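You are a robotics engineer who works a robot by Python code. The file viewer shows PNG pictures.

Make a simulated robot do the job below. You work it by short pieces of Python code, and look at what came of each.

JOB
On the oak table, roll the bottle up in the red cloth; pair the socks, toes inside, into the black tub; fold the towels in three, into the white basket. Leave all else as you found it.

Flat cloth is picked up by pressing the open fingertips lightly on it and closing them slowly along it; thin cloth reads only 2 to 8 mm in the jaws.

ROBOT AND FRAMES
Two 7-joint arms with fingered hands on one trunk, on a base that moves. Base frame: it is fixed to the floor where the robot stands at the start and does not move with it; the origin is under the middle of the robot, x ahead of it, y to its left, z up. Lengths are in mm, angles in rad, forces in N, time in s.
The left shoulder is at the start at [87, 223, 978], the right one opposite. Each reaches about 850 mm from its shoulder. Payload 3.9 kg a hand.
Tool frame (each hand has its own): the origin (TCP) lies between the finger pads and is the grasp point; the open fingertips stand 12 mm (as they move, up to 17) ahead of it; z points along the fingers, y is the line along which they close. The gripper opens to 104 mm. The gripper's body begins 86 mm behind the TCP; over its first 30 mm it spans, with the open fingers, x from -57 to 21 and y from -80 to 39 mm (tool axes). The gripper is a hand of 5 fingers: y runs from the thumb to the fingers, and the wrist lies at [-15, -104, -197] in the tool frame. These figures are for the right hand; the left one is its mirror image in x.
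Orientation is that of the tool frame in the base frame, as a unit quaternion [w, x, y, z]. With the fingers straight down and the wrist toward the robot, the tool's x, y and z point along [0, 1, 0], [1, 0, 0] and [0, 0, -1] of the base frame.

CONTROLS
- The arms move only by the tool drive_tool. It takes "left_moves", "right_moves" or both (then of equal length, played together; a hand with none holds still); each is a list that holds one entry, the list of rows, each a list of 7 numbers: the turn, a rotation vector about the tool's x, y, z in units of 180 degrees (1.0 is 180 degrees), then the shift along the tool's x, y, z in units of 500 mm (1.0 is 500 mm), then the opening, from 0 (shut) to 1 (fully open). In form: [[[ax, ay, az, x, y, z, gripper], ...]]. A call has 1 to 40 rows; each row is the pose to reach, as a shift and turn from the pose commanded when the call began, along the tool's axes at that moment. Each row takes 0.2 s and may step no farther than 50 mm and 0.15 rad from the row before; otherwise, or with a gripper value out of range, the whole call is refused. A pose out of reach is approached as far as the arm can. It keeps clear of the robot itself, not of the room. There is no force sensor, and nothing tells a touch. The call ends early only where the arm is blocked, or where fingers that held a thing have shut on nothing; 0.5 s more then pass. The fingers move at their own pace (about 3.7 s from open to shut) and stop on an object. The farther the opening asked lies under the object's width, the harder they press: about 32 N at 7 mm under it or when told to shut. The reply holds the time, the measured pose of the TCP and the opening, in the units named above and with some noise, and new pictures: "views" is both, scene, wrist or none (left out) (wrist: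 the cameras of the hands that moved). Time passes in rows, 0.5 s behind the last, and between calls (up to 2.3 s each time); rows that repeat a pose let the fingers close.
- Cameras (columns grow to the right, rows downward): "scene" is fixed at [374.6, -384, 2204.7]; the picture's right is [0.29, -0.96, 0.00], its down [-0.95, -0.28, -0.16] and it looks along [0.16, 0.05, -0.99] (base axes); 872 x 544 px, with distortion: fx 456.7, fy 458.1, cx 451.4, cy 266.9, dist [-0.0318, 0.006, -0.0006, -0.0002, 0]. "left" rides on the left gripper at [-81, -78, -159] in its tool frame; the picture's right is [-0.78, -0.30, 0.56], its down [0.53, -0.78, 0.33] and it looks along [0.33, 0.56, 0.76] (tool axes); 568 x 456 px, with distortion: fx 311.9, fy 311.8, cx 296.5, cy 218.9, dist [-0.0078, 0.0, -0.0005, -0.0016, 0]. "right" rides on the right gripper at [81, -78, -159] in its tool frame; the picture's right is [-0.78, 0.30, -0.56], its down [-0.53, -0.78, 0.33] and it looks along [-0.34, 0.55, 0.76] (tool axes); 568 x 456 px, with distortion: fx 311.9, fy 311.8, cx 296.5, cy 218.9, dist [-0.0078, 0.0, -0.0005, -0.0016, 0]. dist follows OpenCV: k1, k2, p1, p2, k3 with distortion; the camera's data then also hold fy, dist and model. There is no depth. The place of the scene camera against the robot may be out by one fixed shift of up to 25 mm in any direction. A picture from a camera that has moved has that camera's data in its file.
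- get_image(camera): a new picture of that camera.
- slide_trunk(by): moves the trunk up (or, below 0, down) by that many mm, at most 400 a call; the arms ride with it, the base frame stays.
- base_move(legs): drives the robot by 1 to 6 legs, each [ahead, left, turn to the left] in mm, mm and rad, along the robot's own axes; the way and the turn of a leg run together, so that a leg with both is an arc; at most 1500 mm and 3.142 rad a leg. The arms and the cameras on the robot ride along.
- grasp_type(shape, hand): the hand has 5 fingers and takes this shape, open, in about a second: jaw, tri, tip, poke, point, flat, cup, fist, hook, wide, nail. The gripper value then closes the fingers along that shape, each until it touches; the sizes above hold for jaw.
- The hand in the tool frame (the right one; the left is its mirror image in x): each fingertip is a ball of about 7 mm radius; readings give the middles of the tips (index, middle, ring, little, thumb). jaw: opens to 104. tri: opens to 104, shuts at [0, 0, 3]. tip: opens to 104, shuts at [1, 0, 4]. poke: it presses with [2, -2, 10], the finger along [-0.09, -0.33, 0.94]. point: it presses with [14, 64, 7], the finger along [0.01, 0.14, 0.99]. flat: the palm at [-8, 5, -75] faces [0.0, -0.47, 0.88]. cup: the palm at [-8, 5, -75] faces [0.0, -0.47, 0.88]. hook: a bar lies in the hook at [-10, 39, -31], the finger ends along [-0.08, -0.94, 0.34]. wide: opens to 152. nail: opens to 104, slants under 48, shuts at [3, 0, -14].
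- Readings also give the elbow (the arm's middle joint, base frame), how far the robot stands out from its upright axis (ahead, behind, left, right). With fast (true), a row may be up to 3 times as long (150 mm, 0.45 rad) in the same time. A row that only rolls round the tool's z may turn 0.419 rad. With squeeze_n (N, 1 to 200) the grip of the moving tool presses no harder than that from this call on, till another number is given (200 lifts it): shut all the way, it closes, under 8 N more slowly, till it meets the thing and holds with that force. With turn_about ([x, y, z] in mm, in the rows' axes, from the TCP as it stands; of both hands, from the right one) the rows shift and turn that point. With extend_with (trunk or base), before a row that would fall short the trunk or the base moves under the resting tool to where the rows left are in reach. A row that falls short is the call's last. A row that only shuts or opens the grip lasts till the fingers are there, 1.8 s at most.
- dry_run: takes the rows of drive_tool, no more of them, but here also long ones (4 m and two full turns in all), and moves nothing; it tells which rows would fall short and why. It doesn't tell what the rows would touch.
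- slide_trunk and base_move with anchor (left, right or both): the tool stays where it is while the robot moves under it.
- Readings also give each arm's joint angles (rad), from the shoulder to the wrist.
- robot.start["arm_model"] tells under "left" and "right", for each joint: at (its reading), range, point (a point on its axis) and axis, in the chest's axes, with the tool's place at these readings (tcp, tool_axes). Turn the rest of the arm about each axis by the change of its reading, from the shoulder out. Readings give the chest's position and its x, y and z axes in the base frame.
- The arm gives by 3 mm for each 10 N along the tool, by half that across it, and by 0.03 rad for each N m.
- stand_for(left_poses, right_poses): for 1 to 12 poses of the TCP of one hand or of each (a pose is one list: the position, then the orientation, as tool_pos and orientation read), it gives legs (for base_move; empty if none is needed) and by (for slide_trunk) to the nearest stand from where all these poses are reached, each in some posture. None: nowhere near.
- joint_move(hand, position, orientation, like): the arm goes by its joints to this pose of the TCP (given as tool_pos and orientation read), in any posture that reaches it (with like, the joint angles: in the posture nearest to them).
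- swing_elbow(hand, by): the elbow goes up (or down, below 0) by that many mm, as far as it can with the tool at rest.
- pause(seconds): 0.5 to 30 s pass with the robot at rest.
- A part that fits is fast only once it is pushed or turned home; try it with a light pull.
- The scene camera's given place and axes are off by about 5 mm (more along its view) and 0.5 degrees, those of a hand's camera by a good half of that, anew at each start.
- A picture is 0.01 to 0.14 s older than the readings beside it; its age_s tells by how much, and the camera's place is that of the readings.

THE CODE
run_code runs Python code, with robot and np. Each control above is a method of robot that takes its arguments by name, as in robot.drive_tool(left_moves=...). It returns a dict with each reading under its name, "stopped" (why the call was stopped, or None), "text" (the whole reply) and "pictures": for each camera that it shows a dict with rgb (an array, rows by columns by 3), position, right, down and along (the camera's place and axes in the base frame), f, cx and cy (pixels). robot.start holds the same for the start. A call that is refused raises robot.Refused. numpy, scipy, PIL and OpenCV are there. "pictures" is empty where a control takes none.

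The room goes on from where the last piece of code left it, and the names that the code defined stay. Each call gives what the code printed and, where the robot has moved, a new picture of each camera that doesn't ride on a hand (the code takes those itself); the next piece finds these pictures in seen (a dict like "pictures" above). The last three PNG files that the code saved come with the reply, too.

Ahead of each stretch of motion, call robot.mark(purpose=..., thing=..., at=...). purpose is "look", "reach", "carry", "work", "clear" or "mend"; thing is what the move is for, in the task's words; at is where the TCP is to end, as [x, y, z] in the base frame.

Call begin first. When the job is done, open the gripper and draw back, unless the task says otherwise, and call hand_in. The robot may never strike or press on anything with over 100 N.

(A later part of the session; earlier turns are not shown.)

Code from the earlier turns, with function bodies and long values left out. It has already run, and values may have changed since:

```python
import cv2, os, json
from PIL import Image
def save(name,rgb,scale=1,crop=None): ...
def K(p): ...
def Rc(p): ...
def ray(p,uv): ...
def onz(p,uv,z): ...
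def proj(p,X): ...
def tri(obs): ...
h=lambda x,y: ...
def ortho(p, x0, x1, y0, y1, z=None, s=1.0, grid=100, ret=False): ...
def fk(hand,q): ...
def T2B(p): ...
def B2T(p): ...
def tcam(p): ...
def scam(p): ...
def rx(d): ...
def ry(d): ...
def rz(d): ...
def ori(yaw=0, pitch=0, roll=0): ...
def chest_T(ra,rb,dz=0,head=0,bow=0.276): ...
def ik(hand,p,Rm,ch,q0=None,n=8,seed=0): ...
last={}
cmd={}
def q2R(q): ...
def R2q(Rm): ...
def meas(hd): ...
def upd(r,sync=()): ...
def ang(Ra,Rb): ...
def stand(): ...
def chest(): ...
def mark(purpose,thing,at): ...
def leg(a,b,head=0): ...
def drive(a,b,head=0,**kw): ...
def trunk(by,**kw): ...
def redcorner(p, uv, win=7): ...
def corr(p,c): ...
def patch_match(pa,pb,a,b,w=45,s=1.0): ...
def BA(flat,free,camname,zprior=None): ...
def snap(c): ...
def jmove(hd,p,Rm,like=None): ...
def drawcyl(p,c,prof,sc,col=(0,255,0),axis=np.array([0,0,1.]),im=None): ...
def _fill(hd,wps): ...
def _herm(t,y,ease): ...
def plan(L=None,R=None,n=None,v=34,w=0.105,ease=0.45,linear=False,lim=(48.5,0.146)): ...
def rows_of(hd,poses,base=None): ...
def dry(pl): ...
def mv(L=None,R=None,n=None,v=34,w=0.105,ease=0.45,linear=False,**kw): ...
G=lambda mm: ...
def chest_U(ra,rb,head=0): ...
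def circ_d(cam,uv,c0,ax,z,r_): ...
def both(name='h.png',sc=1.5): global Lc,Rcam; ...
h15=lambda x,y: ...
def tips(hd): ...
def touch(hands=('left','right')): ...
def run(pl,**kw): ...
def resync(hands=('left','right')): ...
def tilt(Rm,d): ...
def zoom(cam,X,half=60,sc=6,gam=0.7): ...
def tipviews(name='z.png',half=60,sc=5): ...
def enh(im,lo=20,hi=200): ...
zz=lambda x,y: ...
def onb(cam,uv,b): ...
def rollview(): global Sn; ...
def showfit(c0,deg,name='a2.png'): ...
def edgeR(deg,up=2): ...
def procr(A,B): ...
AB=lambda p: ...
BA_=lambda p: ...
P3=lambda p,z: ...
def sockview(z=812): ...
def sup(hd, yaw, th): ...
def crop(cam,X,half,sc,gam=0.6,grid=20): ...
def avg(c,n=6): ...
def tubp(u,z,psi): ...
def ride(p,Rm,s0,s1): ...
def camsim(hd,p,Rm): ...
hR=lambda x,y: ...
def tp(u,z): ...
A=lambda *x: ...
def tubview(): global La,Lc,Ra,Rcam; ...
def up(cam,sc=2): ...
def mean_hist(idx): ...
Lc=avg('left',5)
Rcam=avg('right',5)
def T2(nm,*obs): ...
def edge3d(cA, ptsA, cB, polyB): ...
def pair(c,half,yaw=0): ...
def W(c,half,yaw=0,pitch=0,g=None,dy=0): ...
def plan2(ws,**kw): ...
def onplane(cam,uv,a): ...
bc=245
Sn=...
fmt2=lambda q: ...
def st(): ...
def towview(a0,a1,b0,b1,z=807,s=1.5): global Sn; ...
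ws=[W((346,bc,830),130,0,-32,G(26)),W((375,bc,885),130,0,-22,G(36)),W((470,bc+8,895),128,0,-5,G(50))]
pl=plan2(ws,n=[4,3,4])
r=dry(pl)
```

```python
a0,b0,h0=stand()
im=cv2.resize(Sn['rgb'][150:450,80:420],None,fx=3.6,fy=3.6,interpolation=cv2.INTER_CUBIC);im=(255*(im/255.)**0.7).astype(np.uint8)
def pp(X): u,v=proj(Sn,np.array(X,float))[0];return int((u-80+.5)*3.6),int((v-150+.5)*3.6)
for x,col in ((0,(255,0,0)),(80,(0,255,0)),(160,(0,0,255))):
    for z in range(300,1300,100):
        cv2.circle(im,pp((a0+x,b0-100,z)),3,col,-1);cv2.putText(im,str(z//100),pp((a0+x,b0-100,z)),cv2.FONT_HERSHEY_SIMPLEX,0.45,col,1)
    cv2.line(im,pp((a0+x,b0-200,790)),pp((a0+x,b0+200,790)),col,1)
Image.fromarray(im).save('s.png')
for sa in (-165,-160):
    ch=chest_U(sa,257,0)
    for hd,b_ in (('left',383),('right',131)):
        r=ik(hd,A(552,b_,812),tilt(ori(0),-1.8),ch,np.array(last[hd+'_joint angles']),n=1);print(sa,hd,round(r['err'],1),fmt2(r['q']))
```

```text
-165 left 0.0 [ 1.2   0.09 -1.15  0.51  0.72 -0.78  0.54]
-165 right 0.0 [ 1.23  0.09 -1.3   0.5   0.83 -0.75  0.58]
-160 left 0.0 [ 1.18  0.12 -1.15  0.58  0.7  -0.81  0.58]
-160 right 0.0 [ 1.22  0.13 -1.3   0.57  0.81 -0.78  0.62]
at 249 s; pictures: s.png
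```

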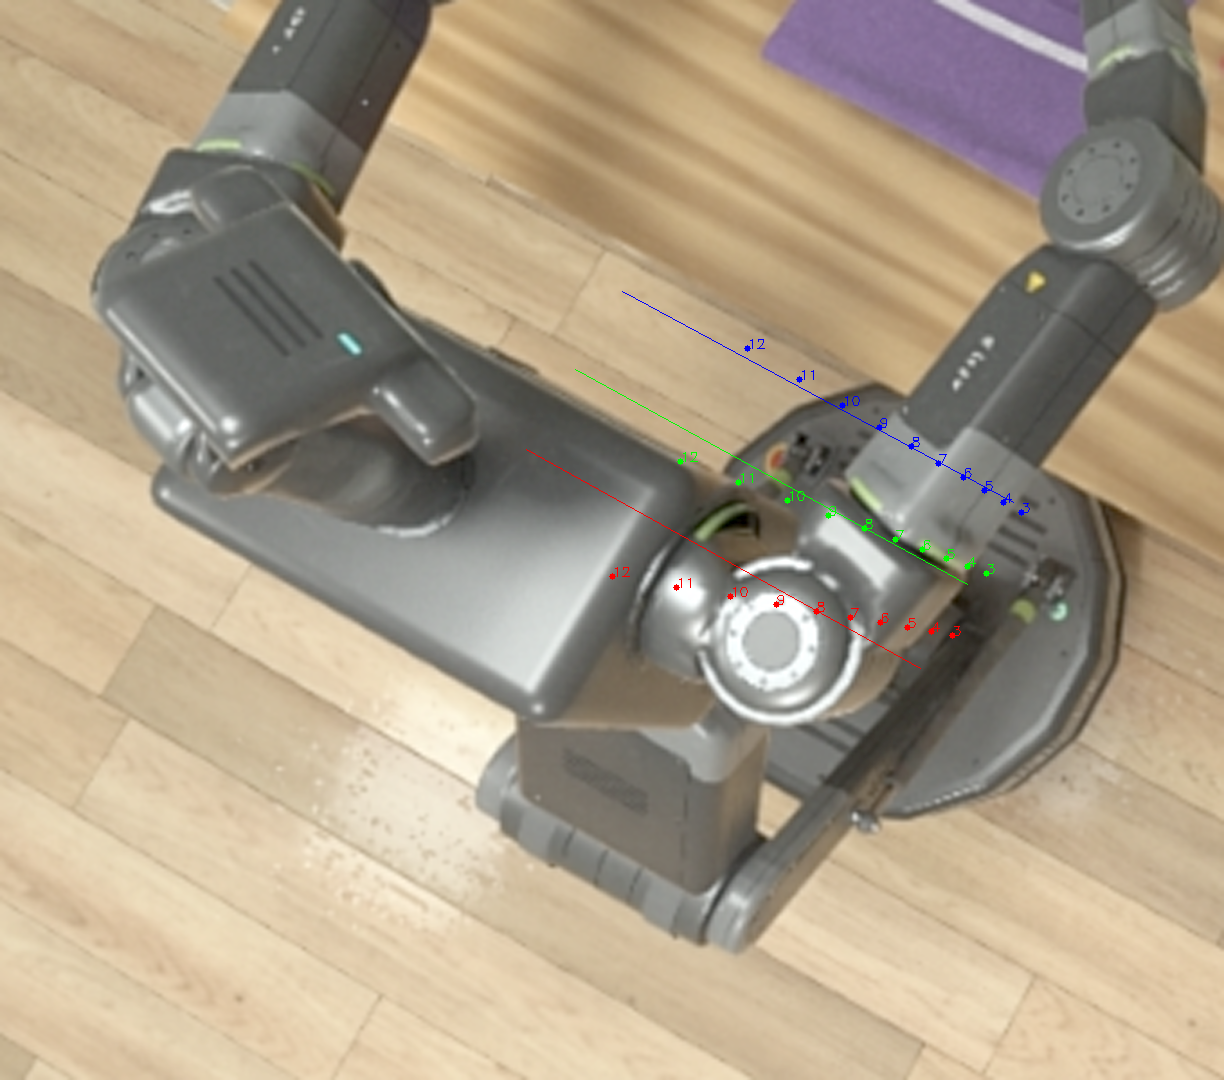

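```python
gl,gr=A(555,386,811.5),A(556,128,811.5)
mark('reach','purple towel',gr)
drive(-155,252,0);print(stand())
R0=tilt(ori(0),-1.8)
pl=plan(L=[(gl+[-2,0,28],R0,G(41)),(gl,R0,G(41))],R=[(gr+[-2,0,28],R0,G(41)),(gr,R0,G(41))],n=[4,4])
r=dry(pl)
if 'every row' in r['text']:
    t0={h:tips(h) for h in ('left','right')}
    run(pl);touch()
    both();Image.fromarray(np.hstack([zoom(Lc,gl,70,5),zoom(Rcam,gr,70,5)])).save('z.png')
```

```text
(np.float64(-155.4228220912914), np.float64(257.333807465071), 0.0020000000000000018)
8 rows; dry: every row is in reach
left fingertips at the last pose, as now bent (base frame): [[1139.0, 170.0, 808.0], [1143.0, 187.0, 808.0], [1145.0, 204.0, 812.0], [1149.0, 217.0, 824.0], [1077.0, 188.0, 807.0]]
right fingertips at the last pose, as now bent (base frame): [[1095.0, -72.0, 808.0], [1091.0, -89.0, 808.0], [1089.0, -106.0, 813.0], [1088.0, -121.0, 825.0], [1030.0, -66.0, 807.0]]
left cmd z 811.5 dp [ 0.9 -0.7  3. ] drot [0. 0. 0.] w 42.3 dtips z [0.7 0.6 0.1 0.3 0.4] y [-3.9 -5.5 -3.6 -4.6  2.7]
right cmd z 811.5 dp [ 0.5 -0.2  3.2] drot [ 0.     0.    -0.001] w 40.0 dtips z [-1.3  0.2 -0.2  0.4 -0.7] y [-4.3 -3.9 -4.7 -5.6  5.4]
at 253 s; pictures: scene, h.png, z.png
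```

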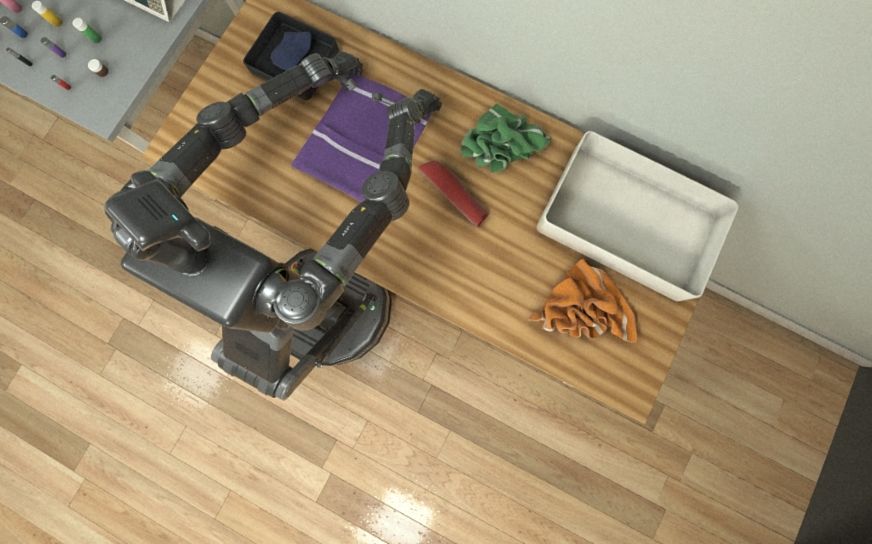

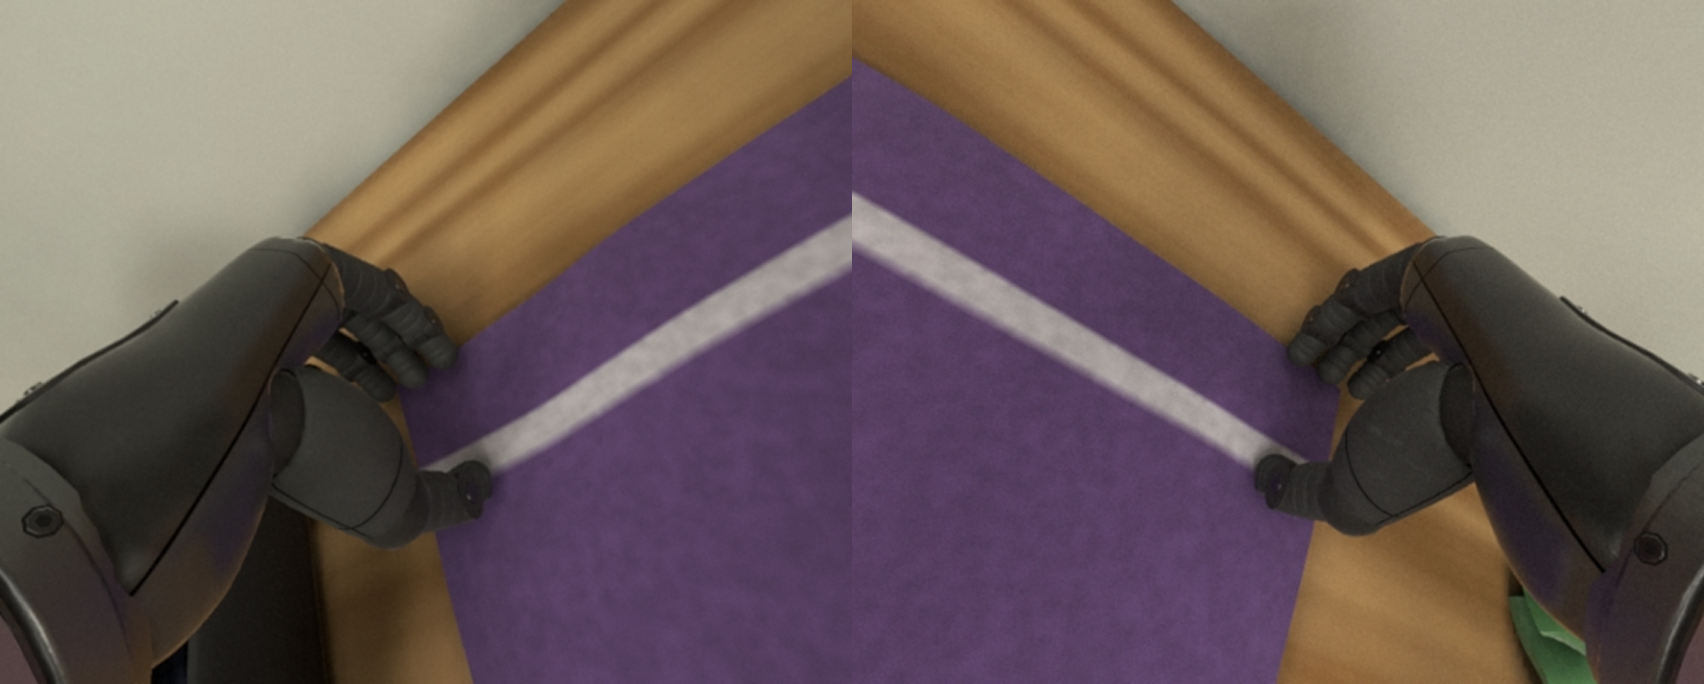

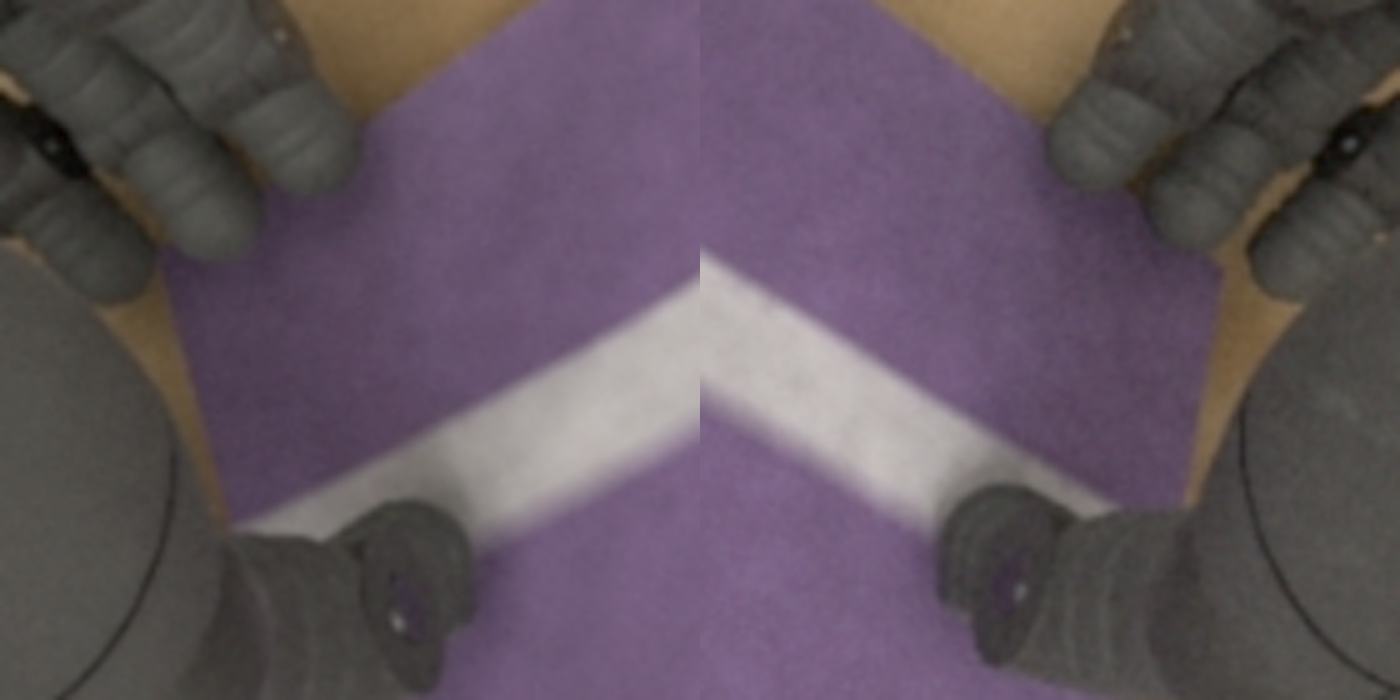

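```python
mark('work','purple towel',gr)
mv(L=[(gl,None,G(3)),(None,None,0)],R=[(gr,None,G(3)),(None,None,0)],n=[11,1],linear=True)
print(last['left_gripper_width'],last['right_gripper_width']);touch()
both();Image.fromarray(np.hstack([zoom(Lc,gl,70,5),zoom(Rcam,gr,70,5)])).save('z.png')
```

```text
7.8 4.9
left cmd z 811.5 dp [ 0.7 -1.4  1.9] drot [-0.003  0.     0.002] w 7.8 dtips z [-0.7 -1.2  0.1 -0.4 -3.4] y [-18.8 -23.9 -25.2 -24.8  28.7]
right cmd z 811.5 dp [ 0.8 -0.6  1.6] drot [-0.003  0.     0.001] w 4.9 dtips z [-1.5 -1.6 -1.1  0.5 -3.5] y [-23.3 -23.2 -26.7 -27.1  32.5]
at 258 s; pictures: scene, h.png, z.png
```

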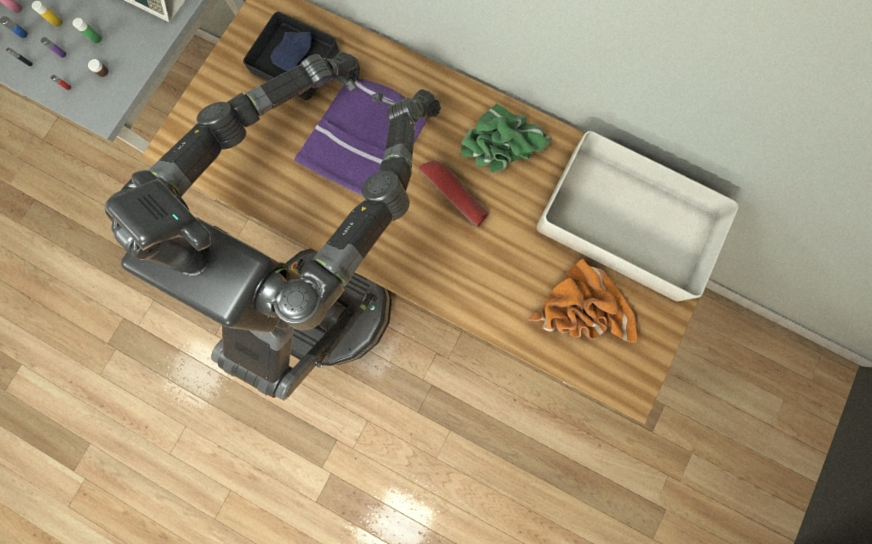

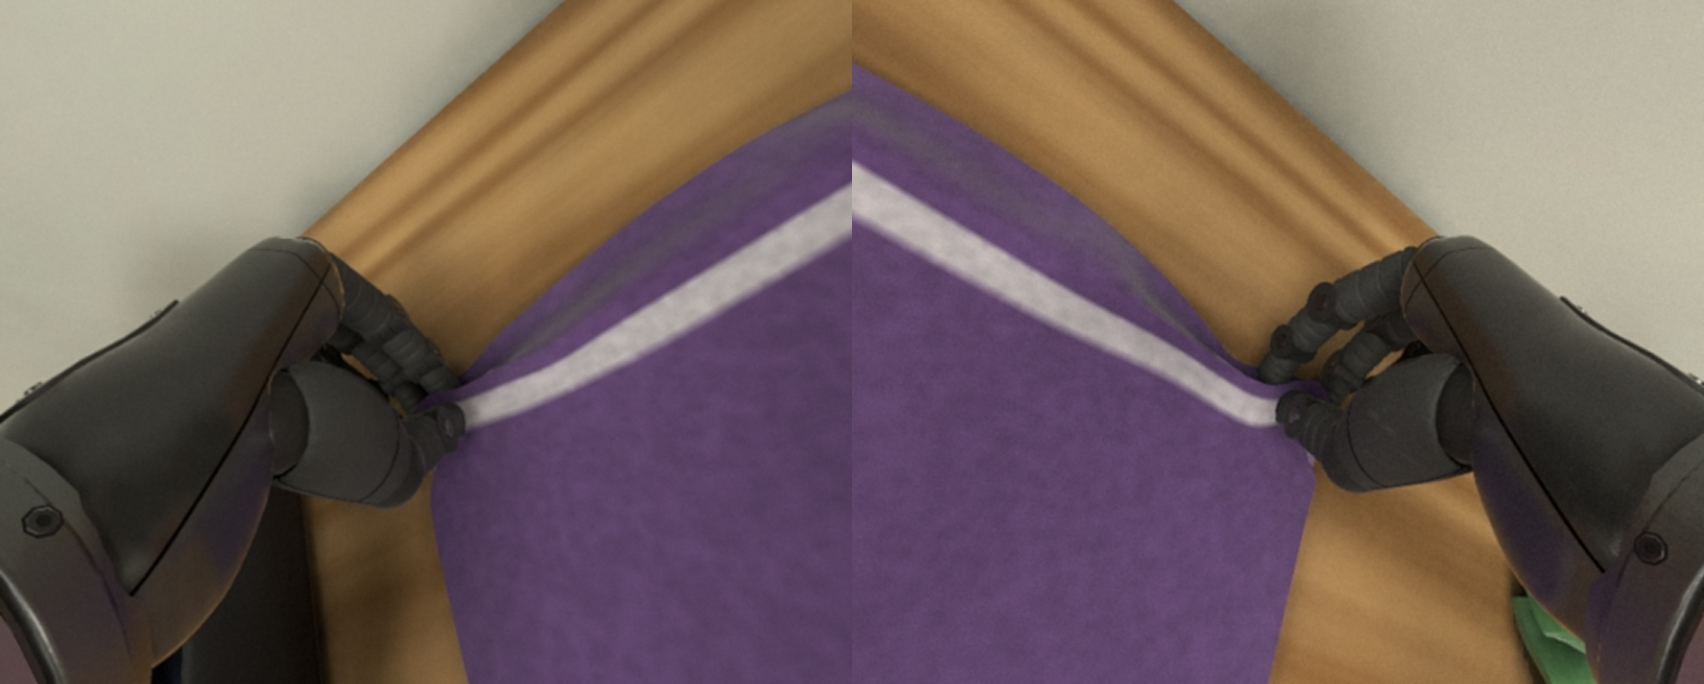

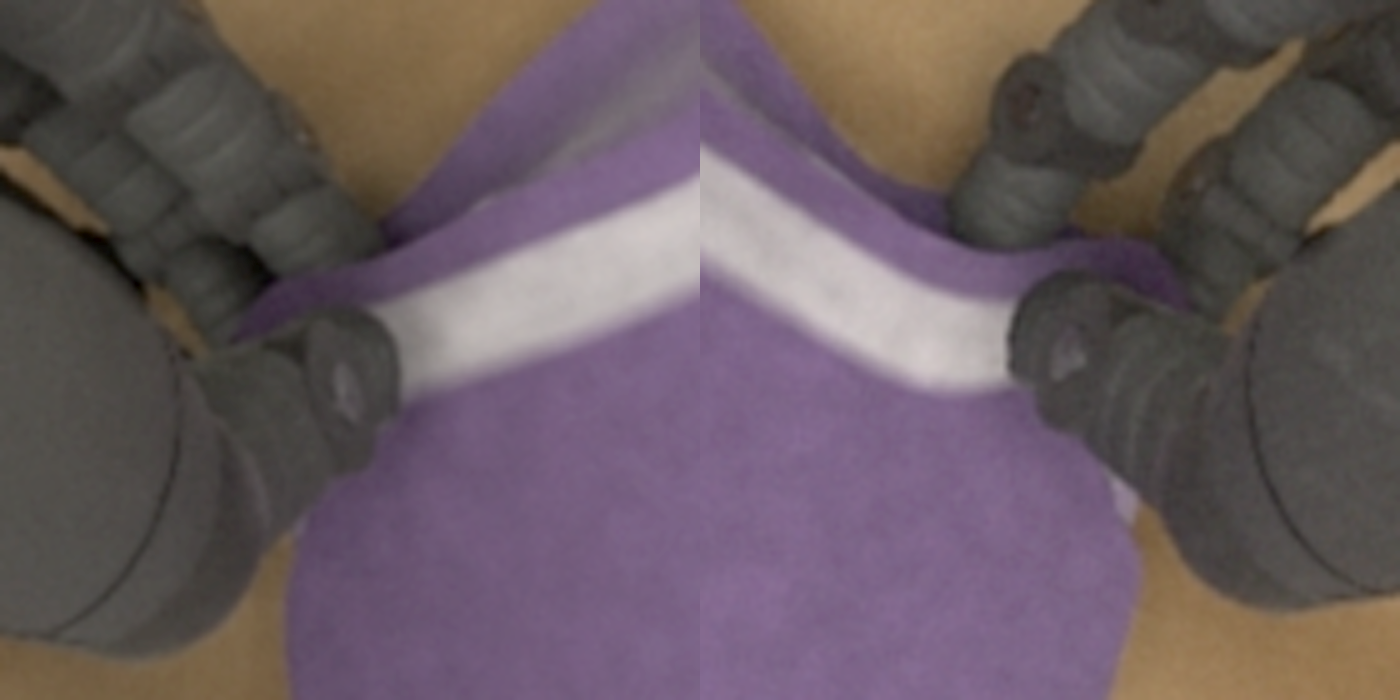

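```python
bc=257
ws=[W((528,bc,882),128,0,5,0),W((430,bc,940),128,0,18,0),W((330,bc,908),128,0,30,0),W((290,bc,845),128,0,36,0)]
pl=plan2(ws,v=[20,24,24,20])
r=dry(pl)
if 'every row' in r['text']:
    mark('work','purple towel',ws[-1][1][0]);run(pl)
    print(last['left_gripper_width'],last['right_gripper_width'])
    towview(130,530,50,460,z=812)
```

```text
18 rows; dry: every row is in reach
left fingertips at the last pose, as now bent (base frame): [[860.0, 226.0, 850.0], [859.0, 239.0, 849.0], [859.0, 257.0, 849.0], [856.0, 273.0, 860.0], [846.0, 232.0, 843.0]]
right fingertips at the last pose, as now bent (base frame): [[812.0, -8.0, 847.0], [807.0, -35.0, 848.0], [800.0, -50.0, 848.0], [792.0, -63.0, 859.0], [800.0, -18.0, 844.0]]
2.0 3.7
at 263 s; pictures: scene, h.png, o.png
```

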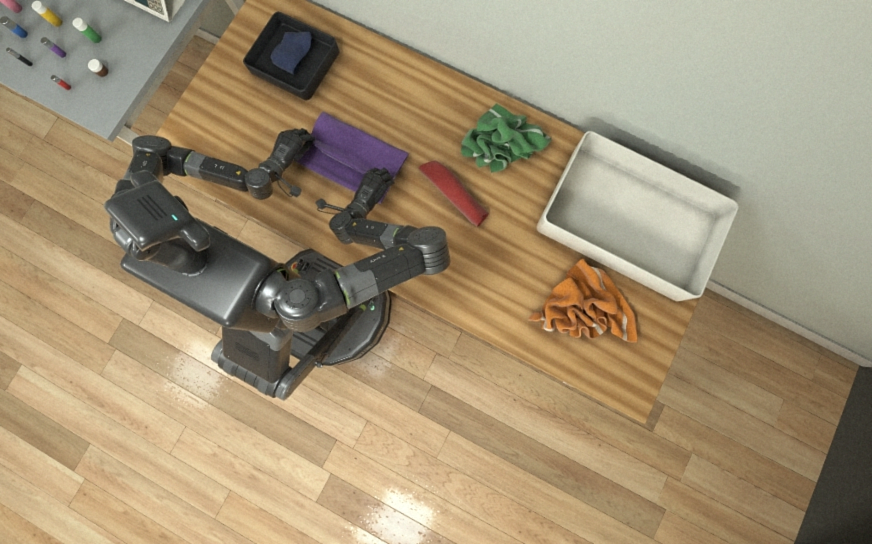

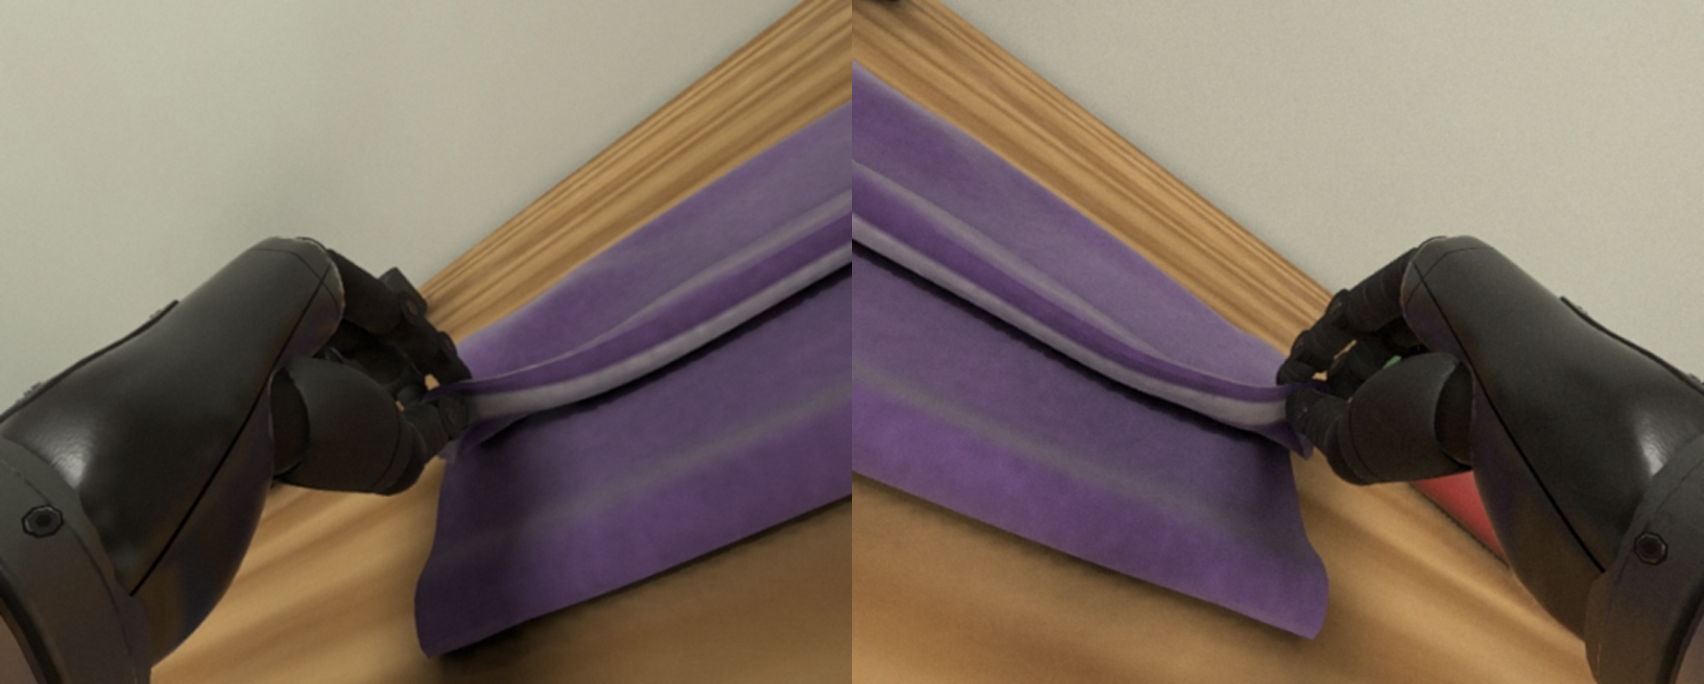

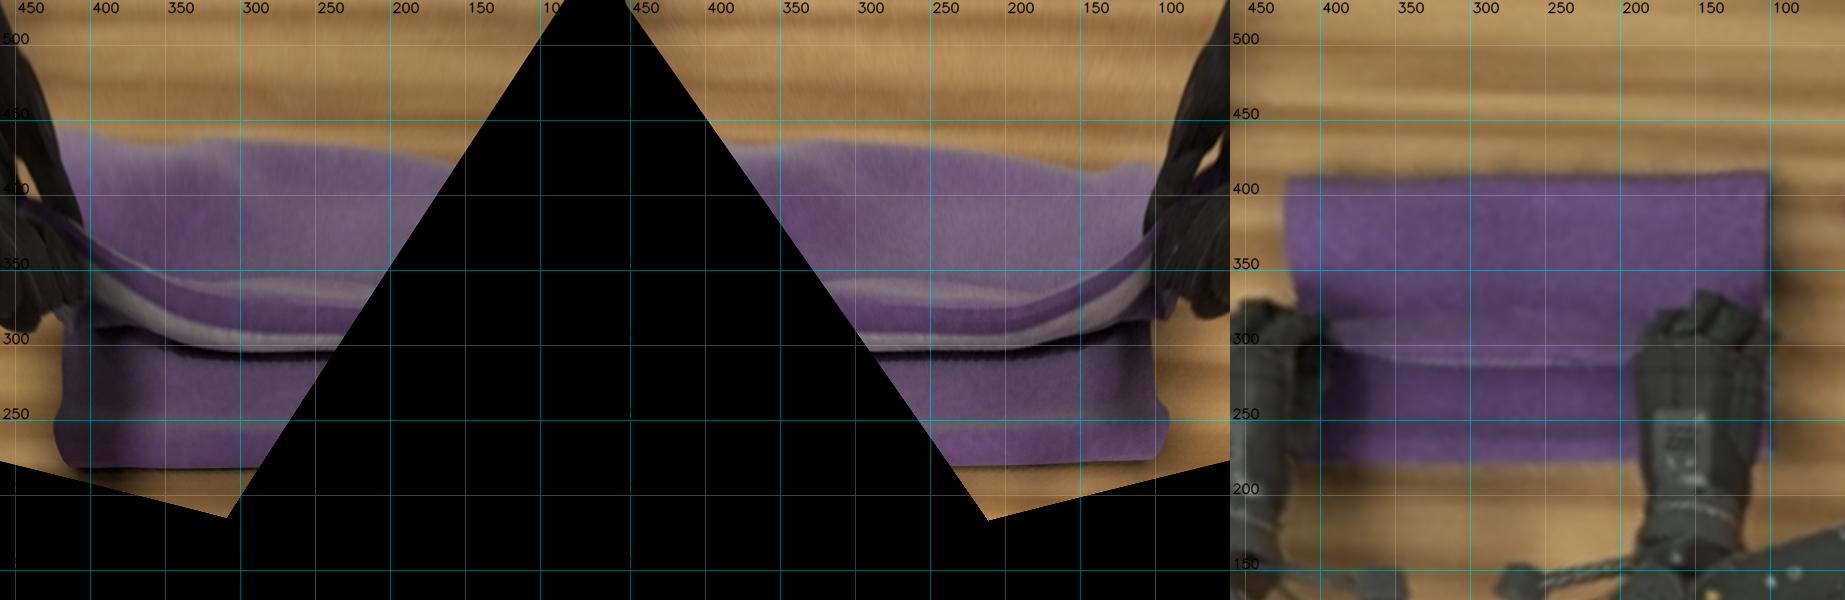

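```python
ws=[W((274,bc,836),130,0,42,0),W((272,bc,850),130,0,34,G(40)),W((268,bc,858),130,0,15,G(58))]
pl=plan2(ws,n=[3,6,4])
r=dry(pl)
if 'every row' in r['text']:
    mark('work','purple towel',ws[0][1][0]);run({h:x[:3] for h,x in pl.items()})
    mark('clear','purple towel',ws[-1][1][0]);run({h:x[3:] for h,x in pl.items()})
    print(last['left_gripper_width'],last['right_gripper_width'])
    towview(130,530,50,460,z=815)
```

```text
13 rows; dry: every row is in reach
left fingertips at the last pose, as now bent (base frame): [[840.0, 227.0, 856.0], [837.0, 246.0, 856.0], [835.0, 263.0, 858.0], [837.0, 277.0, 871.0], [826.0, 234.0, 858.0]]
right fingertips at the last pose, as now bent (base frame): [[793.0, -16.0, 856.0], [787.0, -34.0, 857.0], [778.0, -48.0, 859.0], [774.0, -62.0, 871.0], [780.0, -20.0, 859.0]]
55.9 58.1
at 268 s; pictures: scene, h.png, o.png
```

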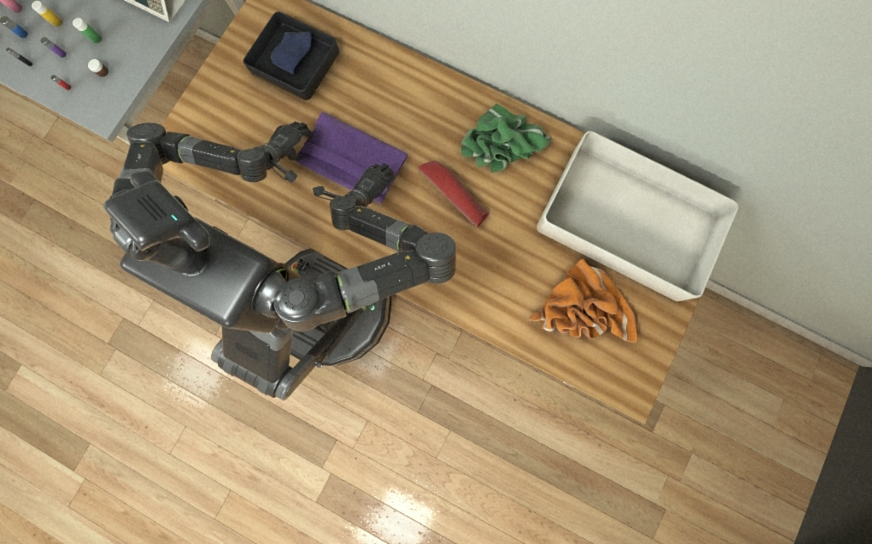

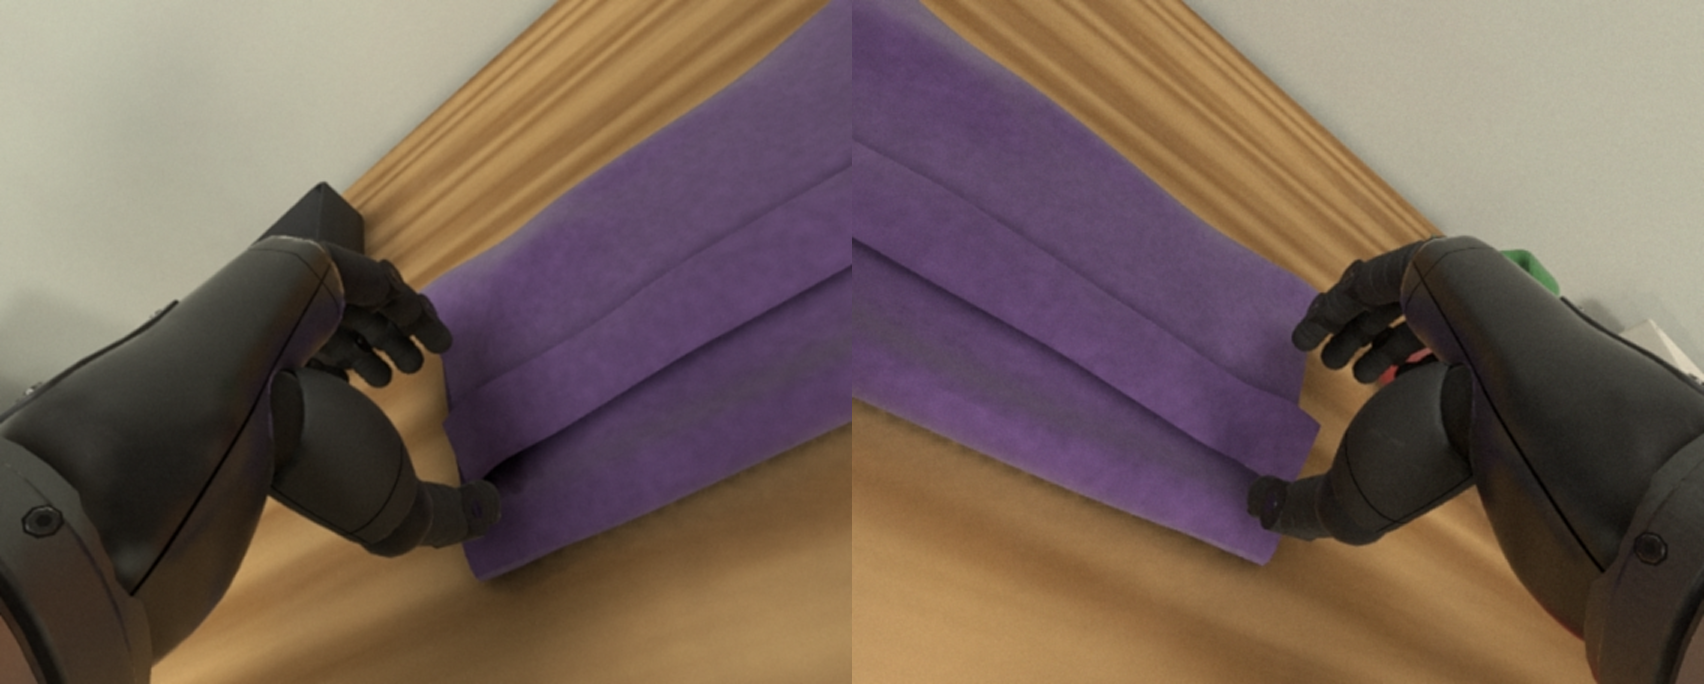

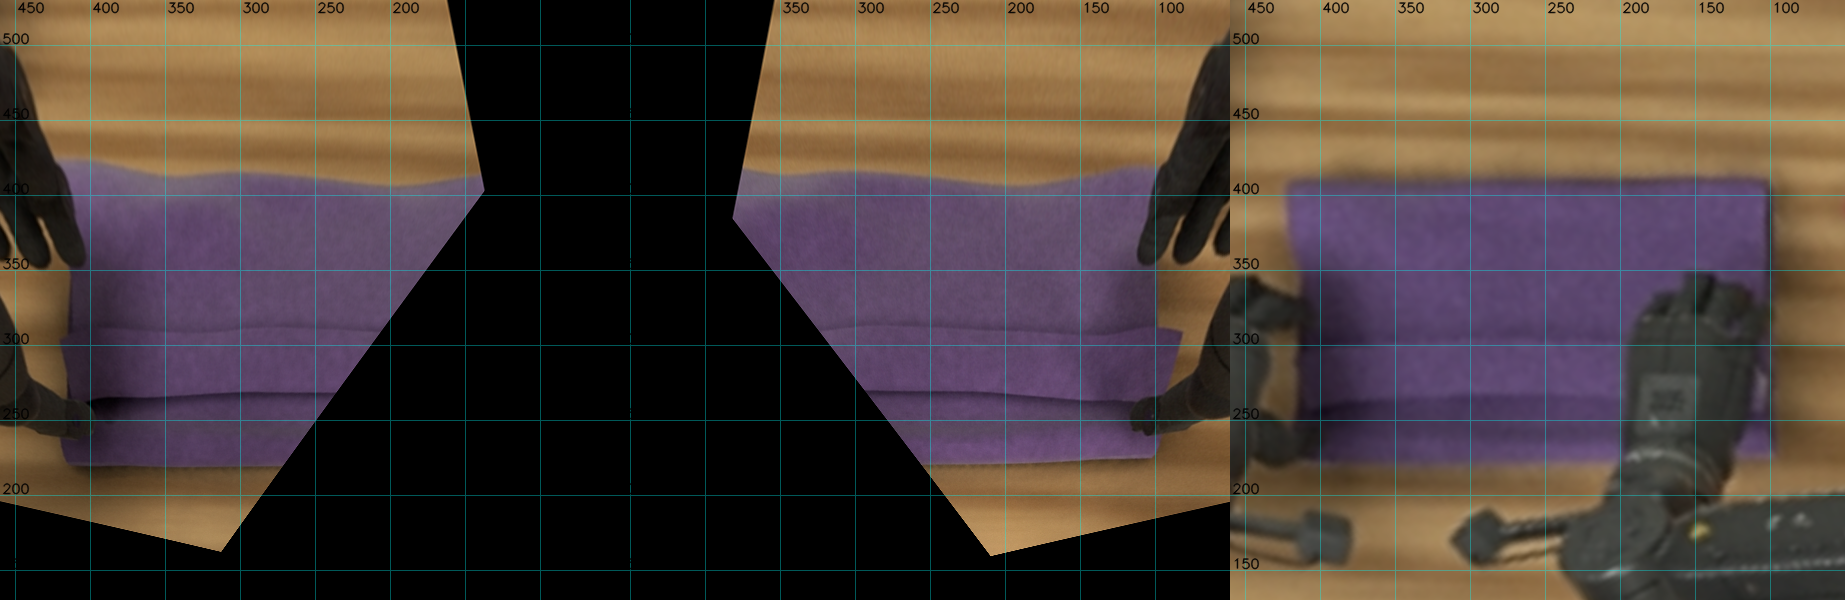

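```python
def Wtip(a,z,pitch,w=56,half=123,bc_=None):
    p=np.radians(pitch);y=w/2+7;off=np.array([y*np.cos(p)+4*np.sin(p),y*np.sin(p)-4*np.cos(p)])
    return W((a-off[0],bc if bc_ is None else bc_,z-off[1]),half,0,pitch,G(w))
ws=[Wtip(322,842,-2),Wtip(319,822,-10),Wtip(301,821.5,-10),Wtip(291,838,-10),Wtip(272,852,-10),Wtip(240,856,-8)]
pl=plan2(ws,n=[3,2,2,2,2,2])
r=dry(pl)
if 'every row' in r['text']:
    mark('mend','purple towel',ws[-1][1][0]);run(pl)
    towview(130,530,50,460,z=815)
```

```text
13 rows; dry: every row is in reach
left fingertips at the last pose, as now bent (base frame): [[798.0, 229.0, 856.0], [801.0, 245.0, 856.0], [805.0, 262.0, 860.0], [811.0, 276.0, 871.0], [728.0, 248.0, 867.0]]
right fingertips at the last pose, as now bent (base frame): [[755.0, -1.0, 855.0], [751.0, -18.0, 855.0], [750.0, -35.0, 859.0], [750.0, -50.0, 871.0], [682.0, 5.0, 866.0]]
at 271 s; pictures: scene, h.png, o.png
```

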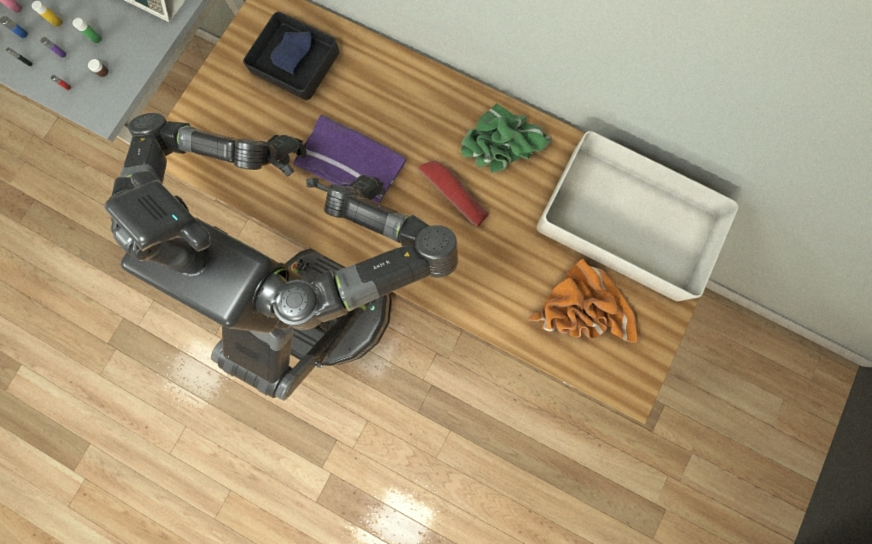

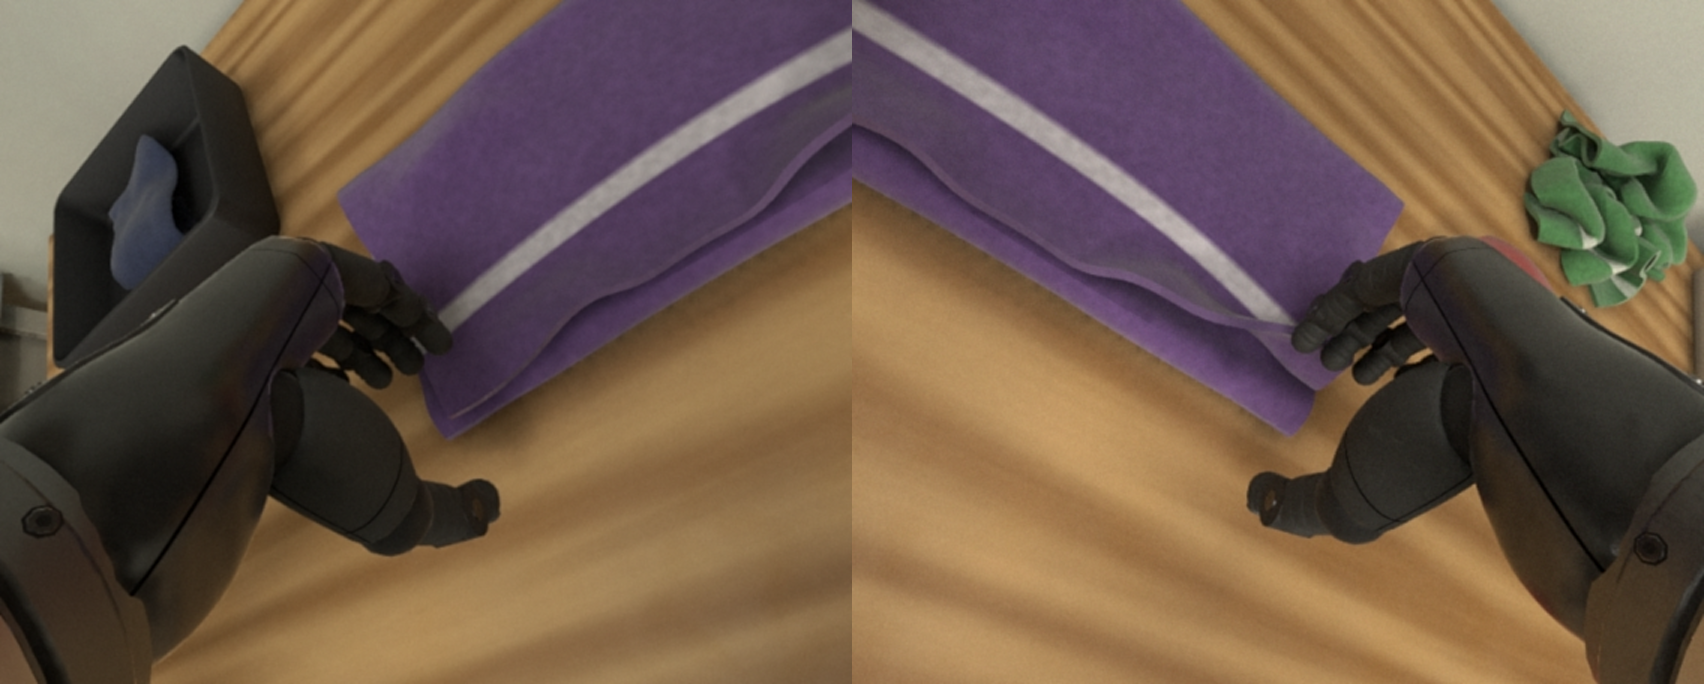

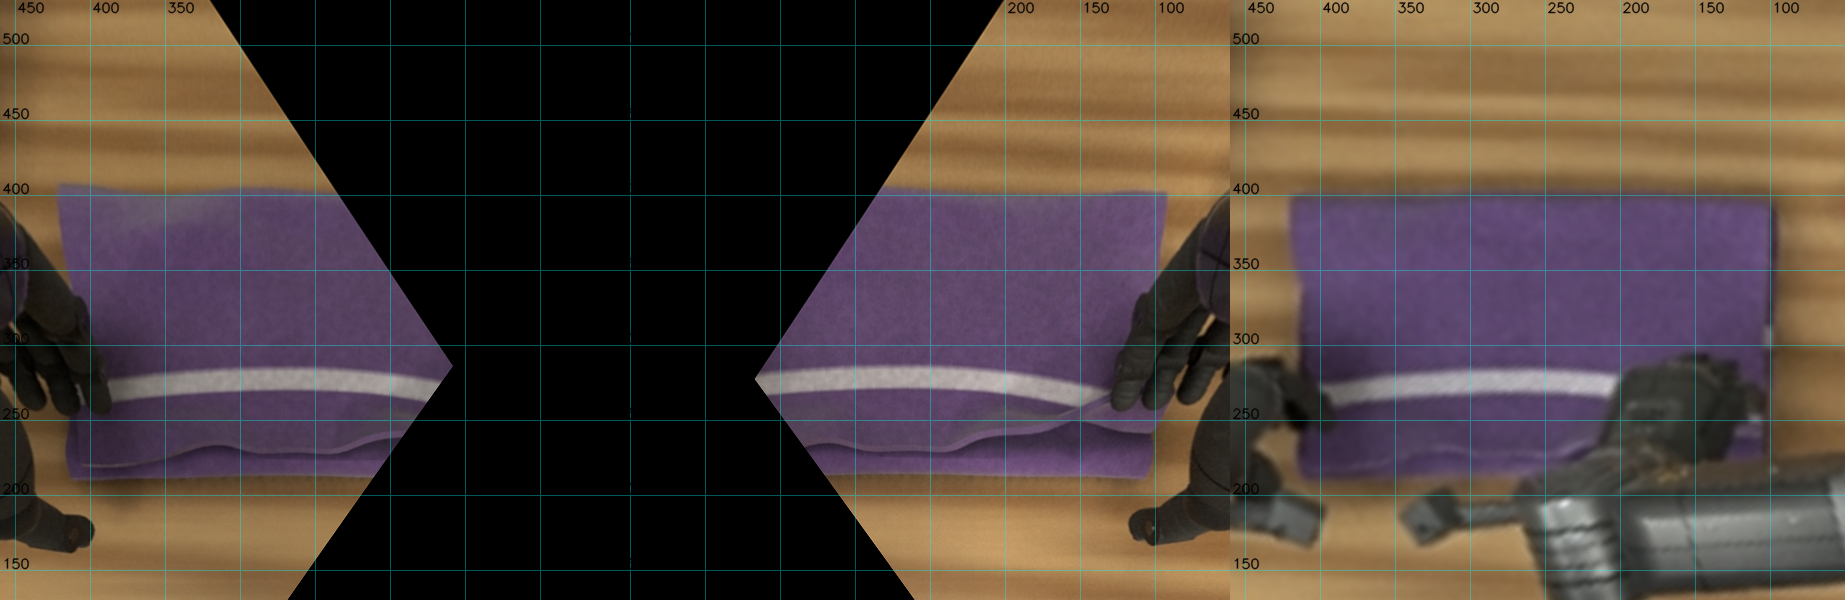

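```python
Ra=avg('right',6)
a1,f1=crop(Ra,(240,125,835),60,7,gam=0.6);a2,f2=crop(Sn,(240,115,825),30,14,gam=0.7)
Image.fromarray(np.hstack([a1,a2])).save('z.png')
p,Rm=meas('right');print(p+tips('right')@Rm.T)
```

```text
[[241.3 139.9 856. ]
 [240.6 122.8 855.7]
 [242.1 105.9 859.8]
 [244.9  90.9 870.9]
 [171.7 134.3 866.2]]
at 271 s; pictures: z.png
```

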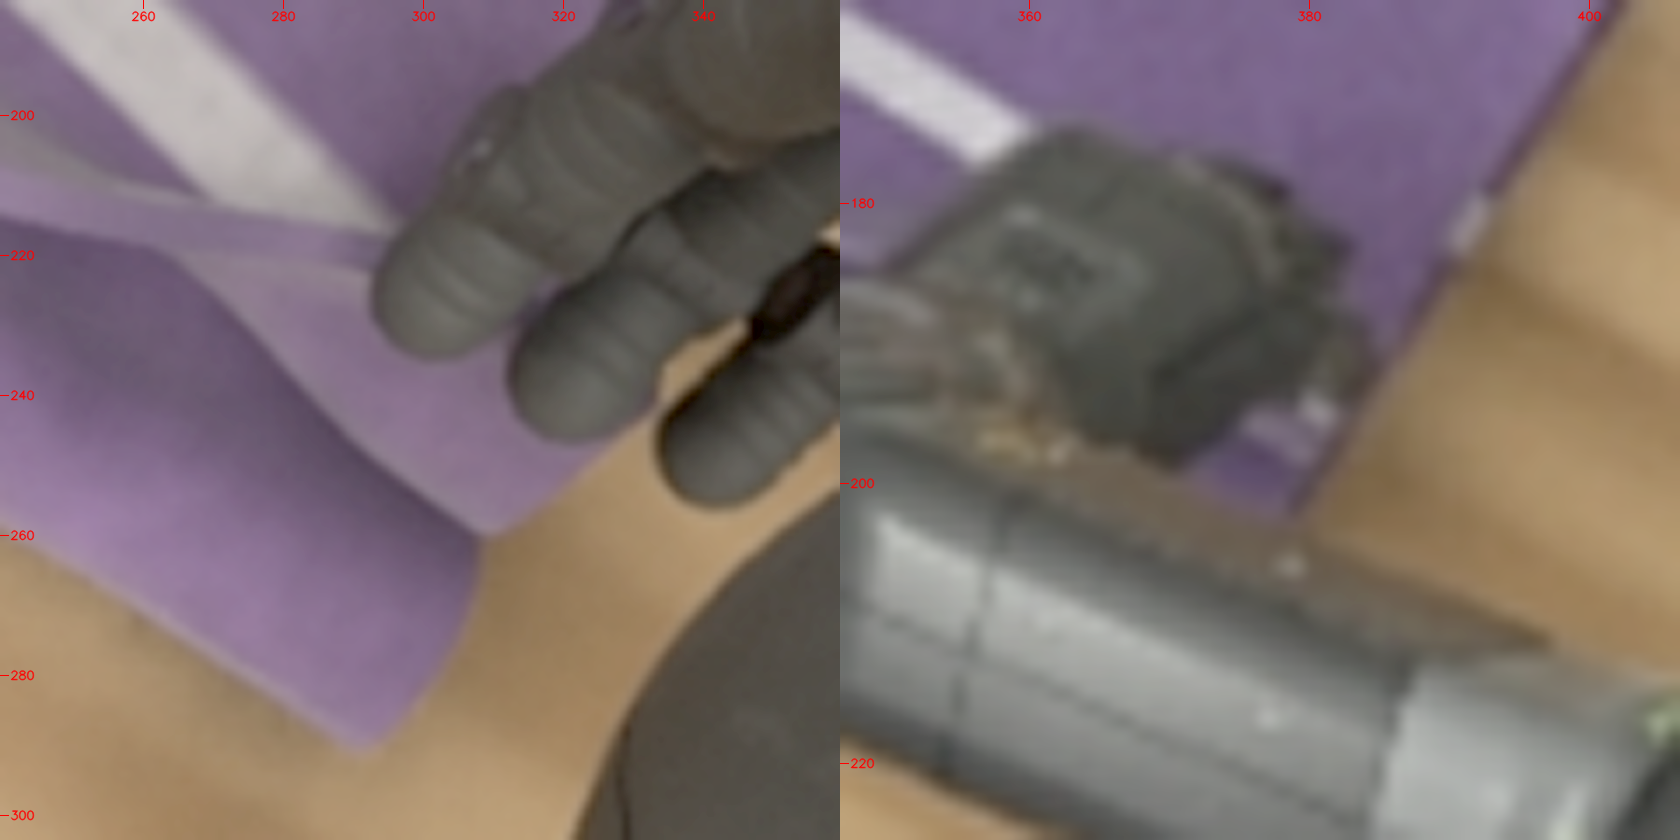

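```python
R5=tilt(ori(0),-5)
gl,gr=A(233,380,813),A(236,134,813)
pl=plan(L=[(A(236,380,868),ori(0,-3),G(58)),(A(240,380,838),R5,G(58)),(gl,R5,G(58))],R=[(A(248,134,878),ori(0,-3),G(62)),(A(250,134,838),R5,G(62)),(gr,R5,G(62))],n=[3,2,4])
r=dry(pl)
if 'every row' in r['text']:
    mark('reach','purple towel',gr)
    t0={h:tips(h) for h in ('left','right')}
    run(pl);touch()
    both();Image.fromarray(np.hstack([zoom(Lc,gl,80,5),zoom(Rcam,gr,80,5)])).save('z.png')
```

```text
9 rows; dry: every row is in reach
left fingertips at the last pose, as now bent (base frame): [[824.0, 224.0, 812.0], [828.0, 240.0, 812.0], [831.0, 257.0, 816.0], [834.0, 272.0, 828.0], [756.0, 243.0, 807.0]]
right fingertips at the last pose, as now bent (base frame): [[784.0, -7.0, 811.0], [781.0, -24.0, 811.0], [779.0, -41.0, 816.0], [776.0, -55.0, 828.0], [715.0, 0.0, 806.0]]
left cmd z 813.0 dp [ 1.5 -0.1  3.4] drot [-0.011 -0.003 -0.005] w 59.8 dtips z [ 0.  -0.3  0.   0.3  0.3] y [ 1.4  2.   0.   1.5 -1.7]
right cmd z 813.0 dp [3.  0.6 3.2] drot [-0.013  0.002  0.001] w 64.1 dtips z [ 0.8 -0.9 -0.3  0.4  0.3] y [ 4.9  5.1  4.1  3.6 -4.2]
at 273 s; pictures: scene, h.png, z.png
```

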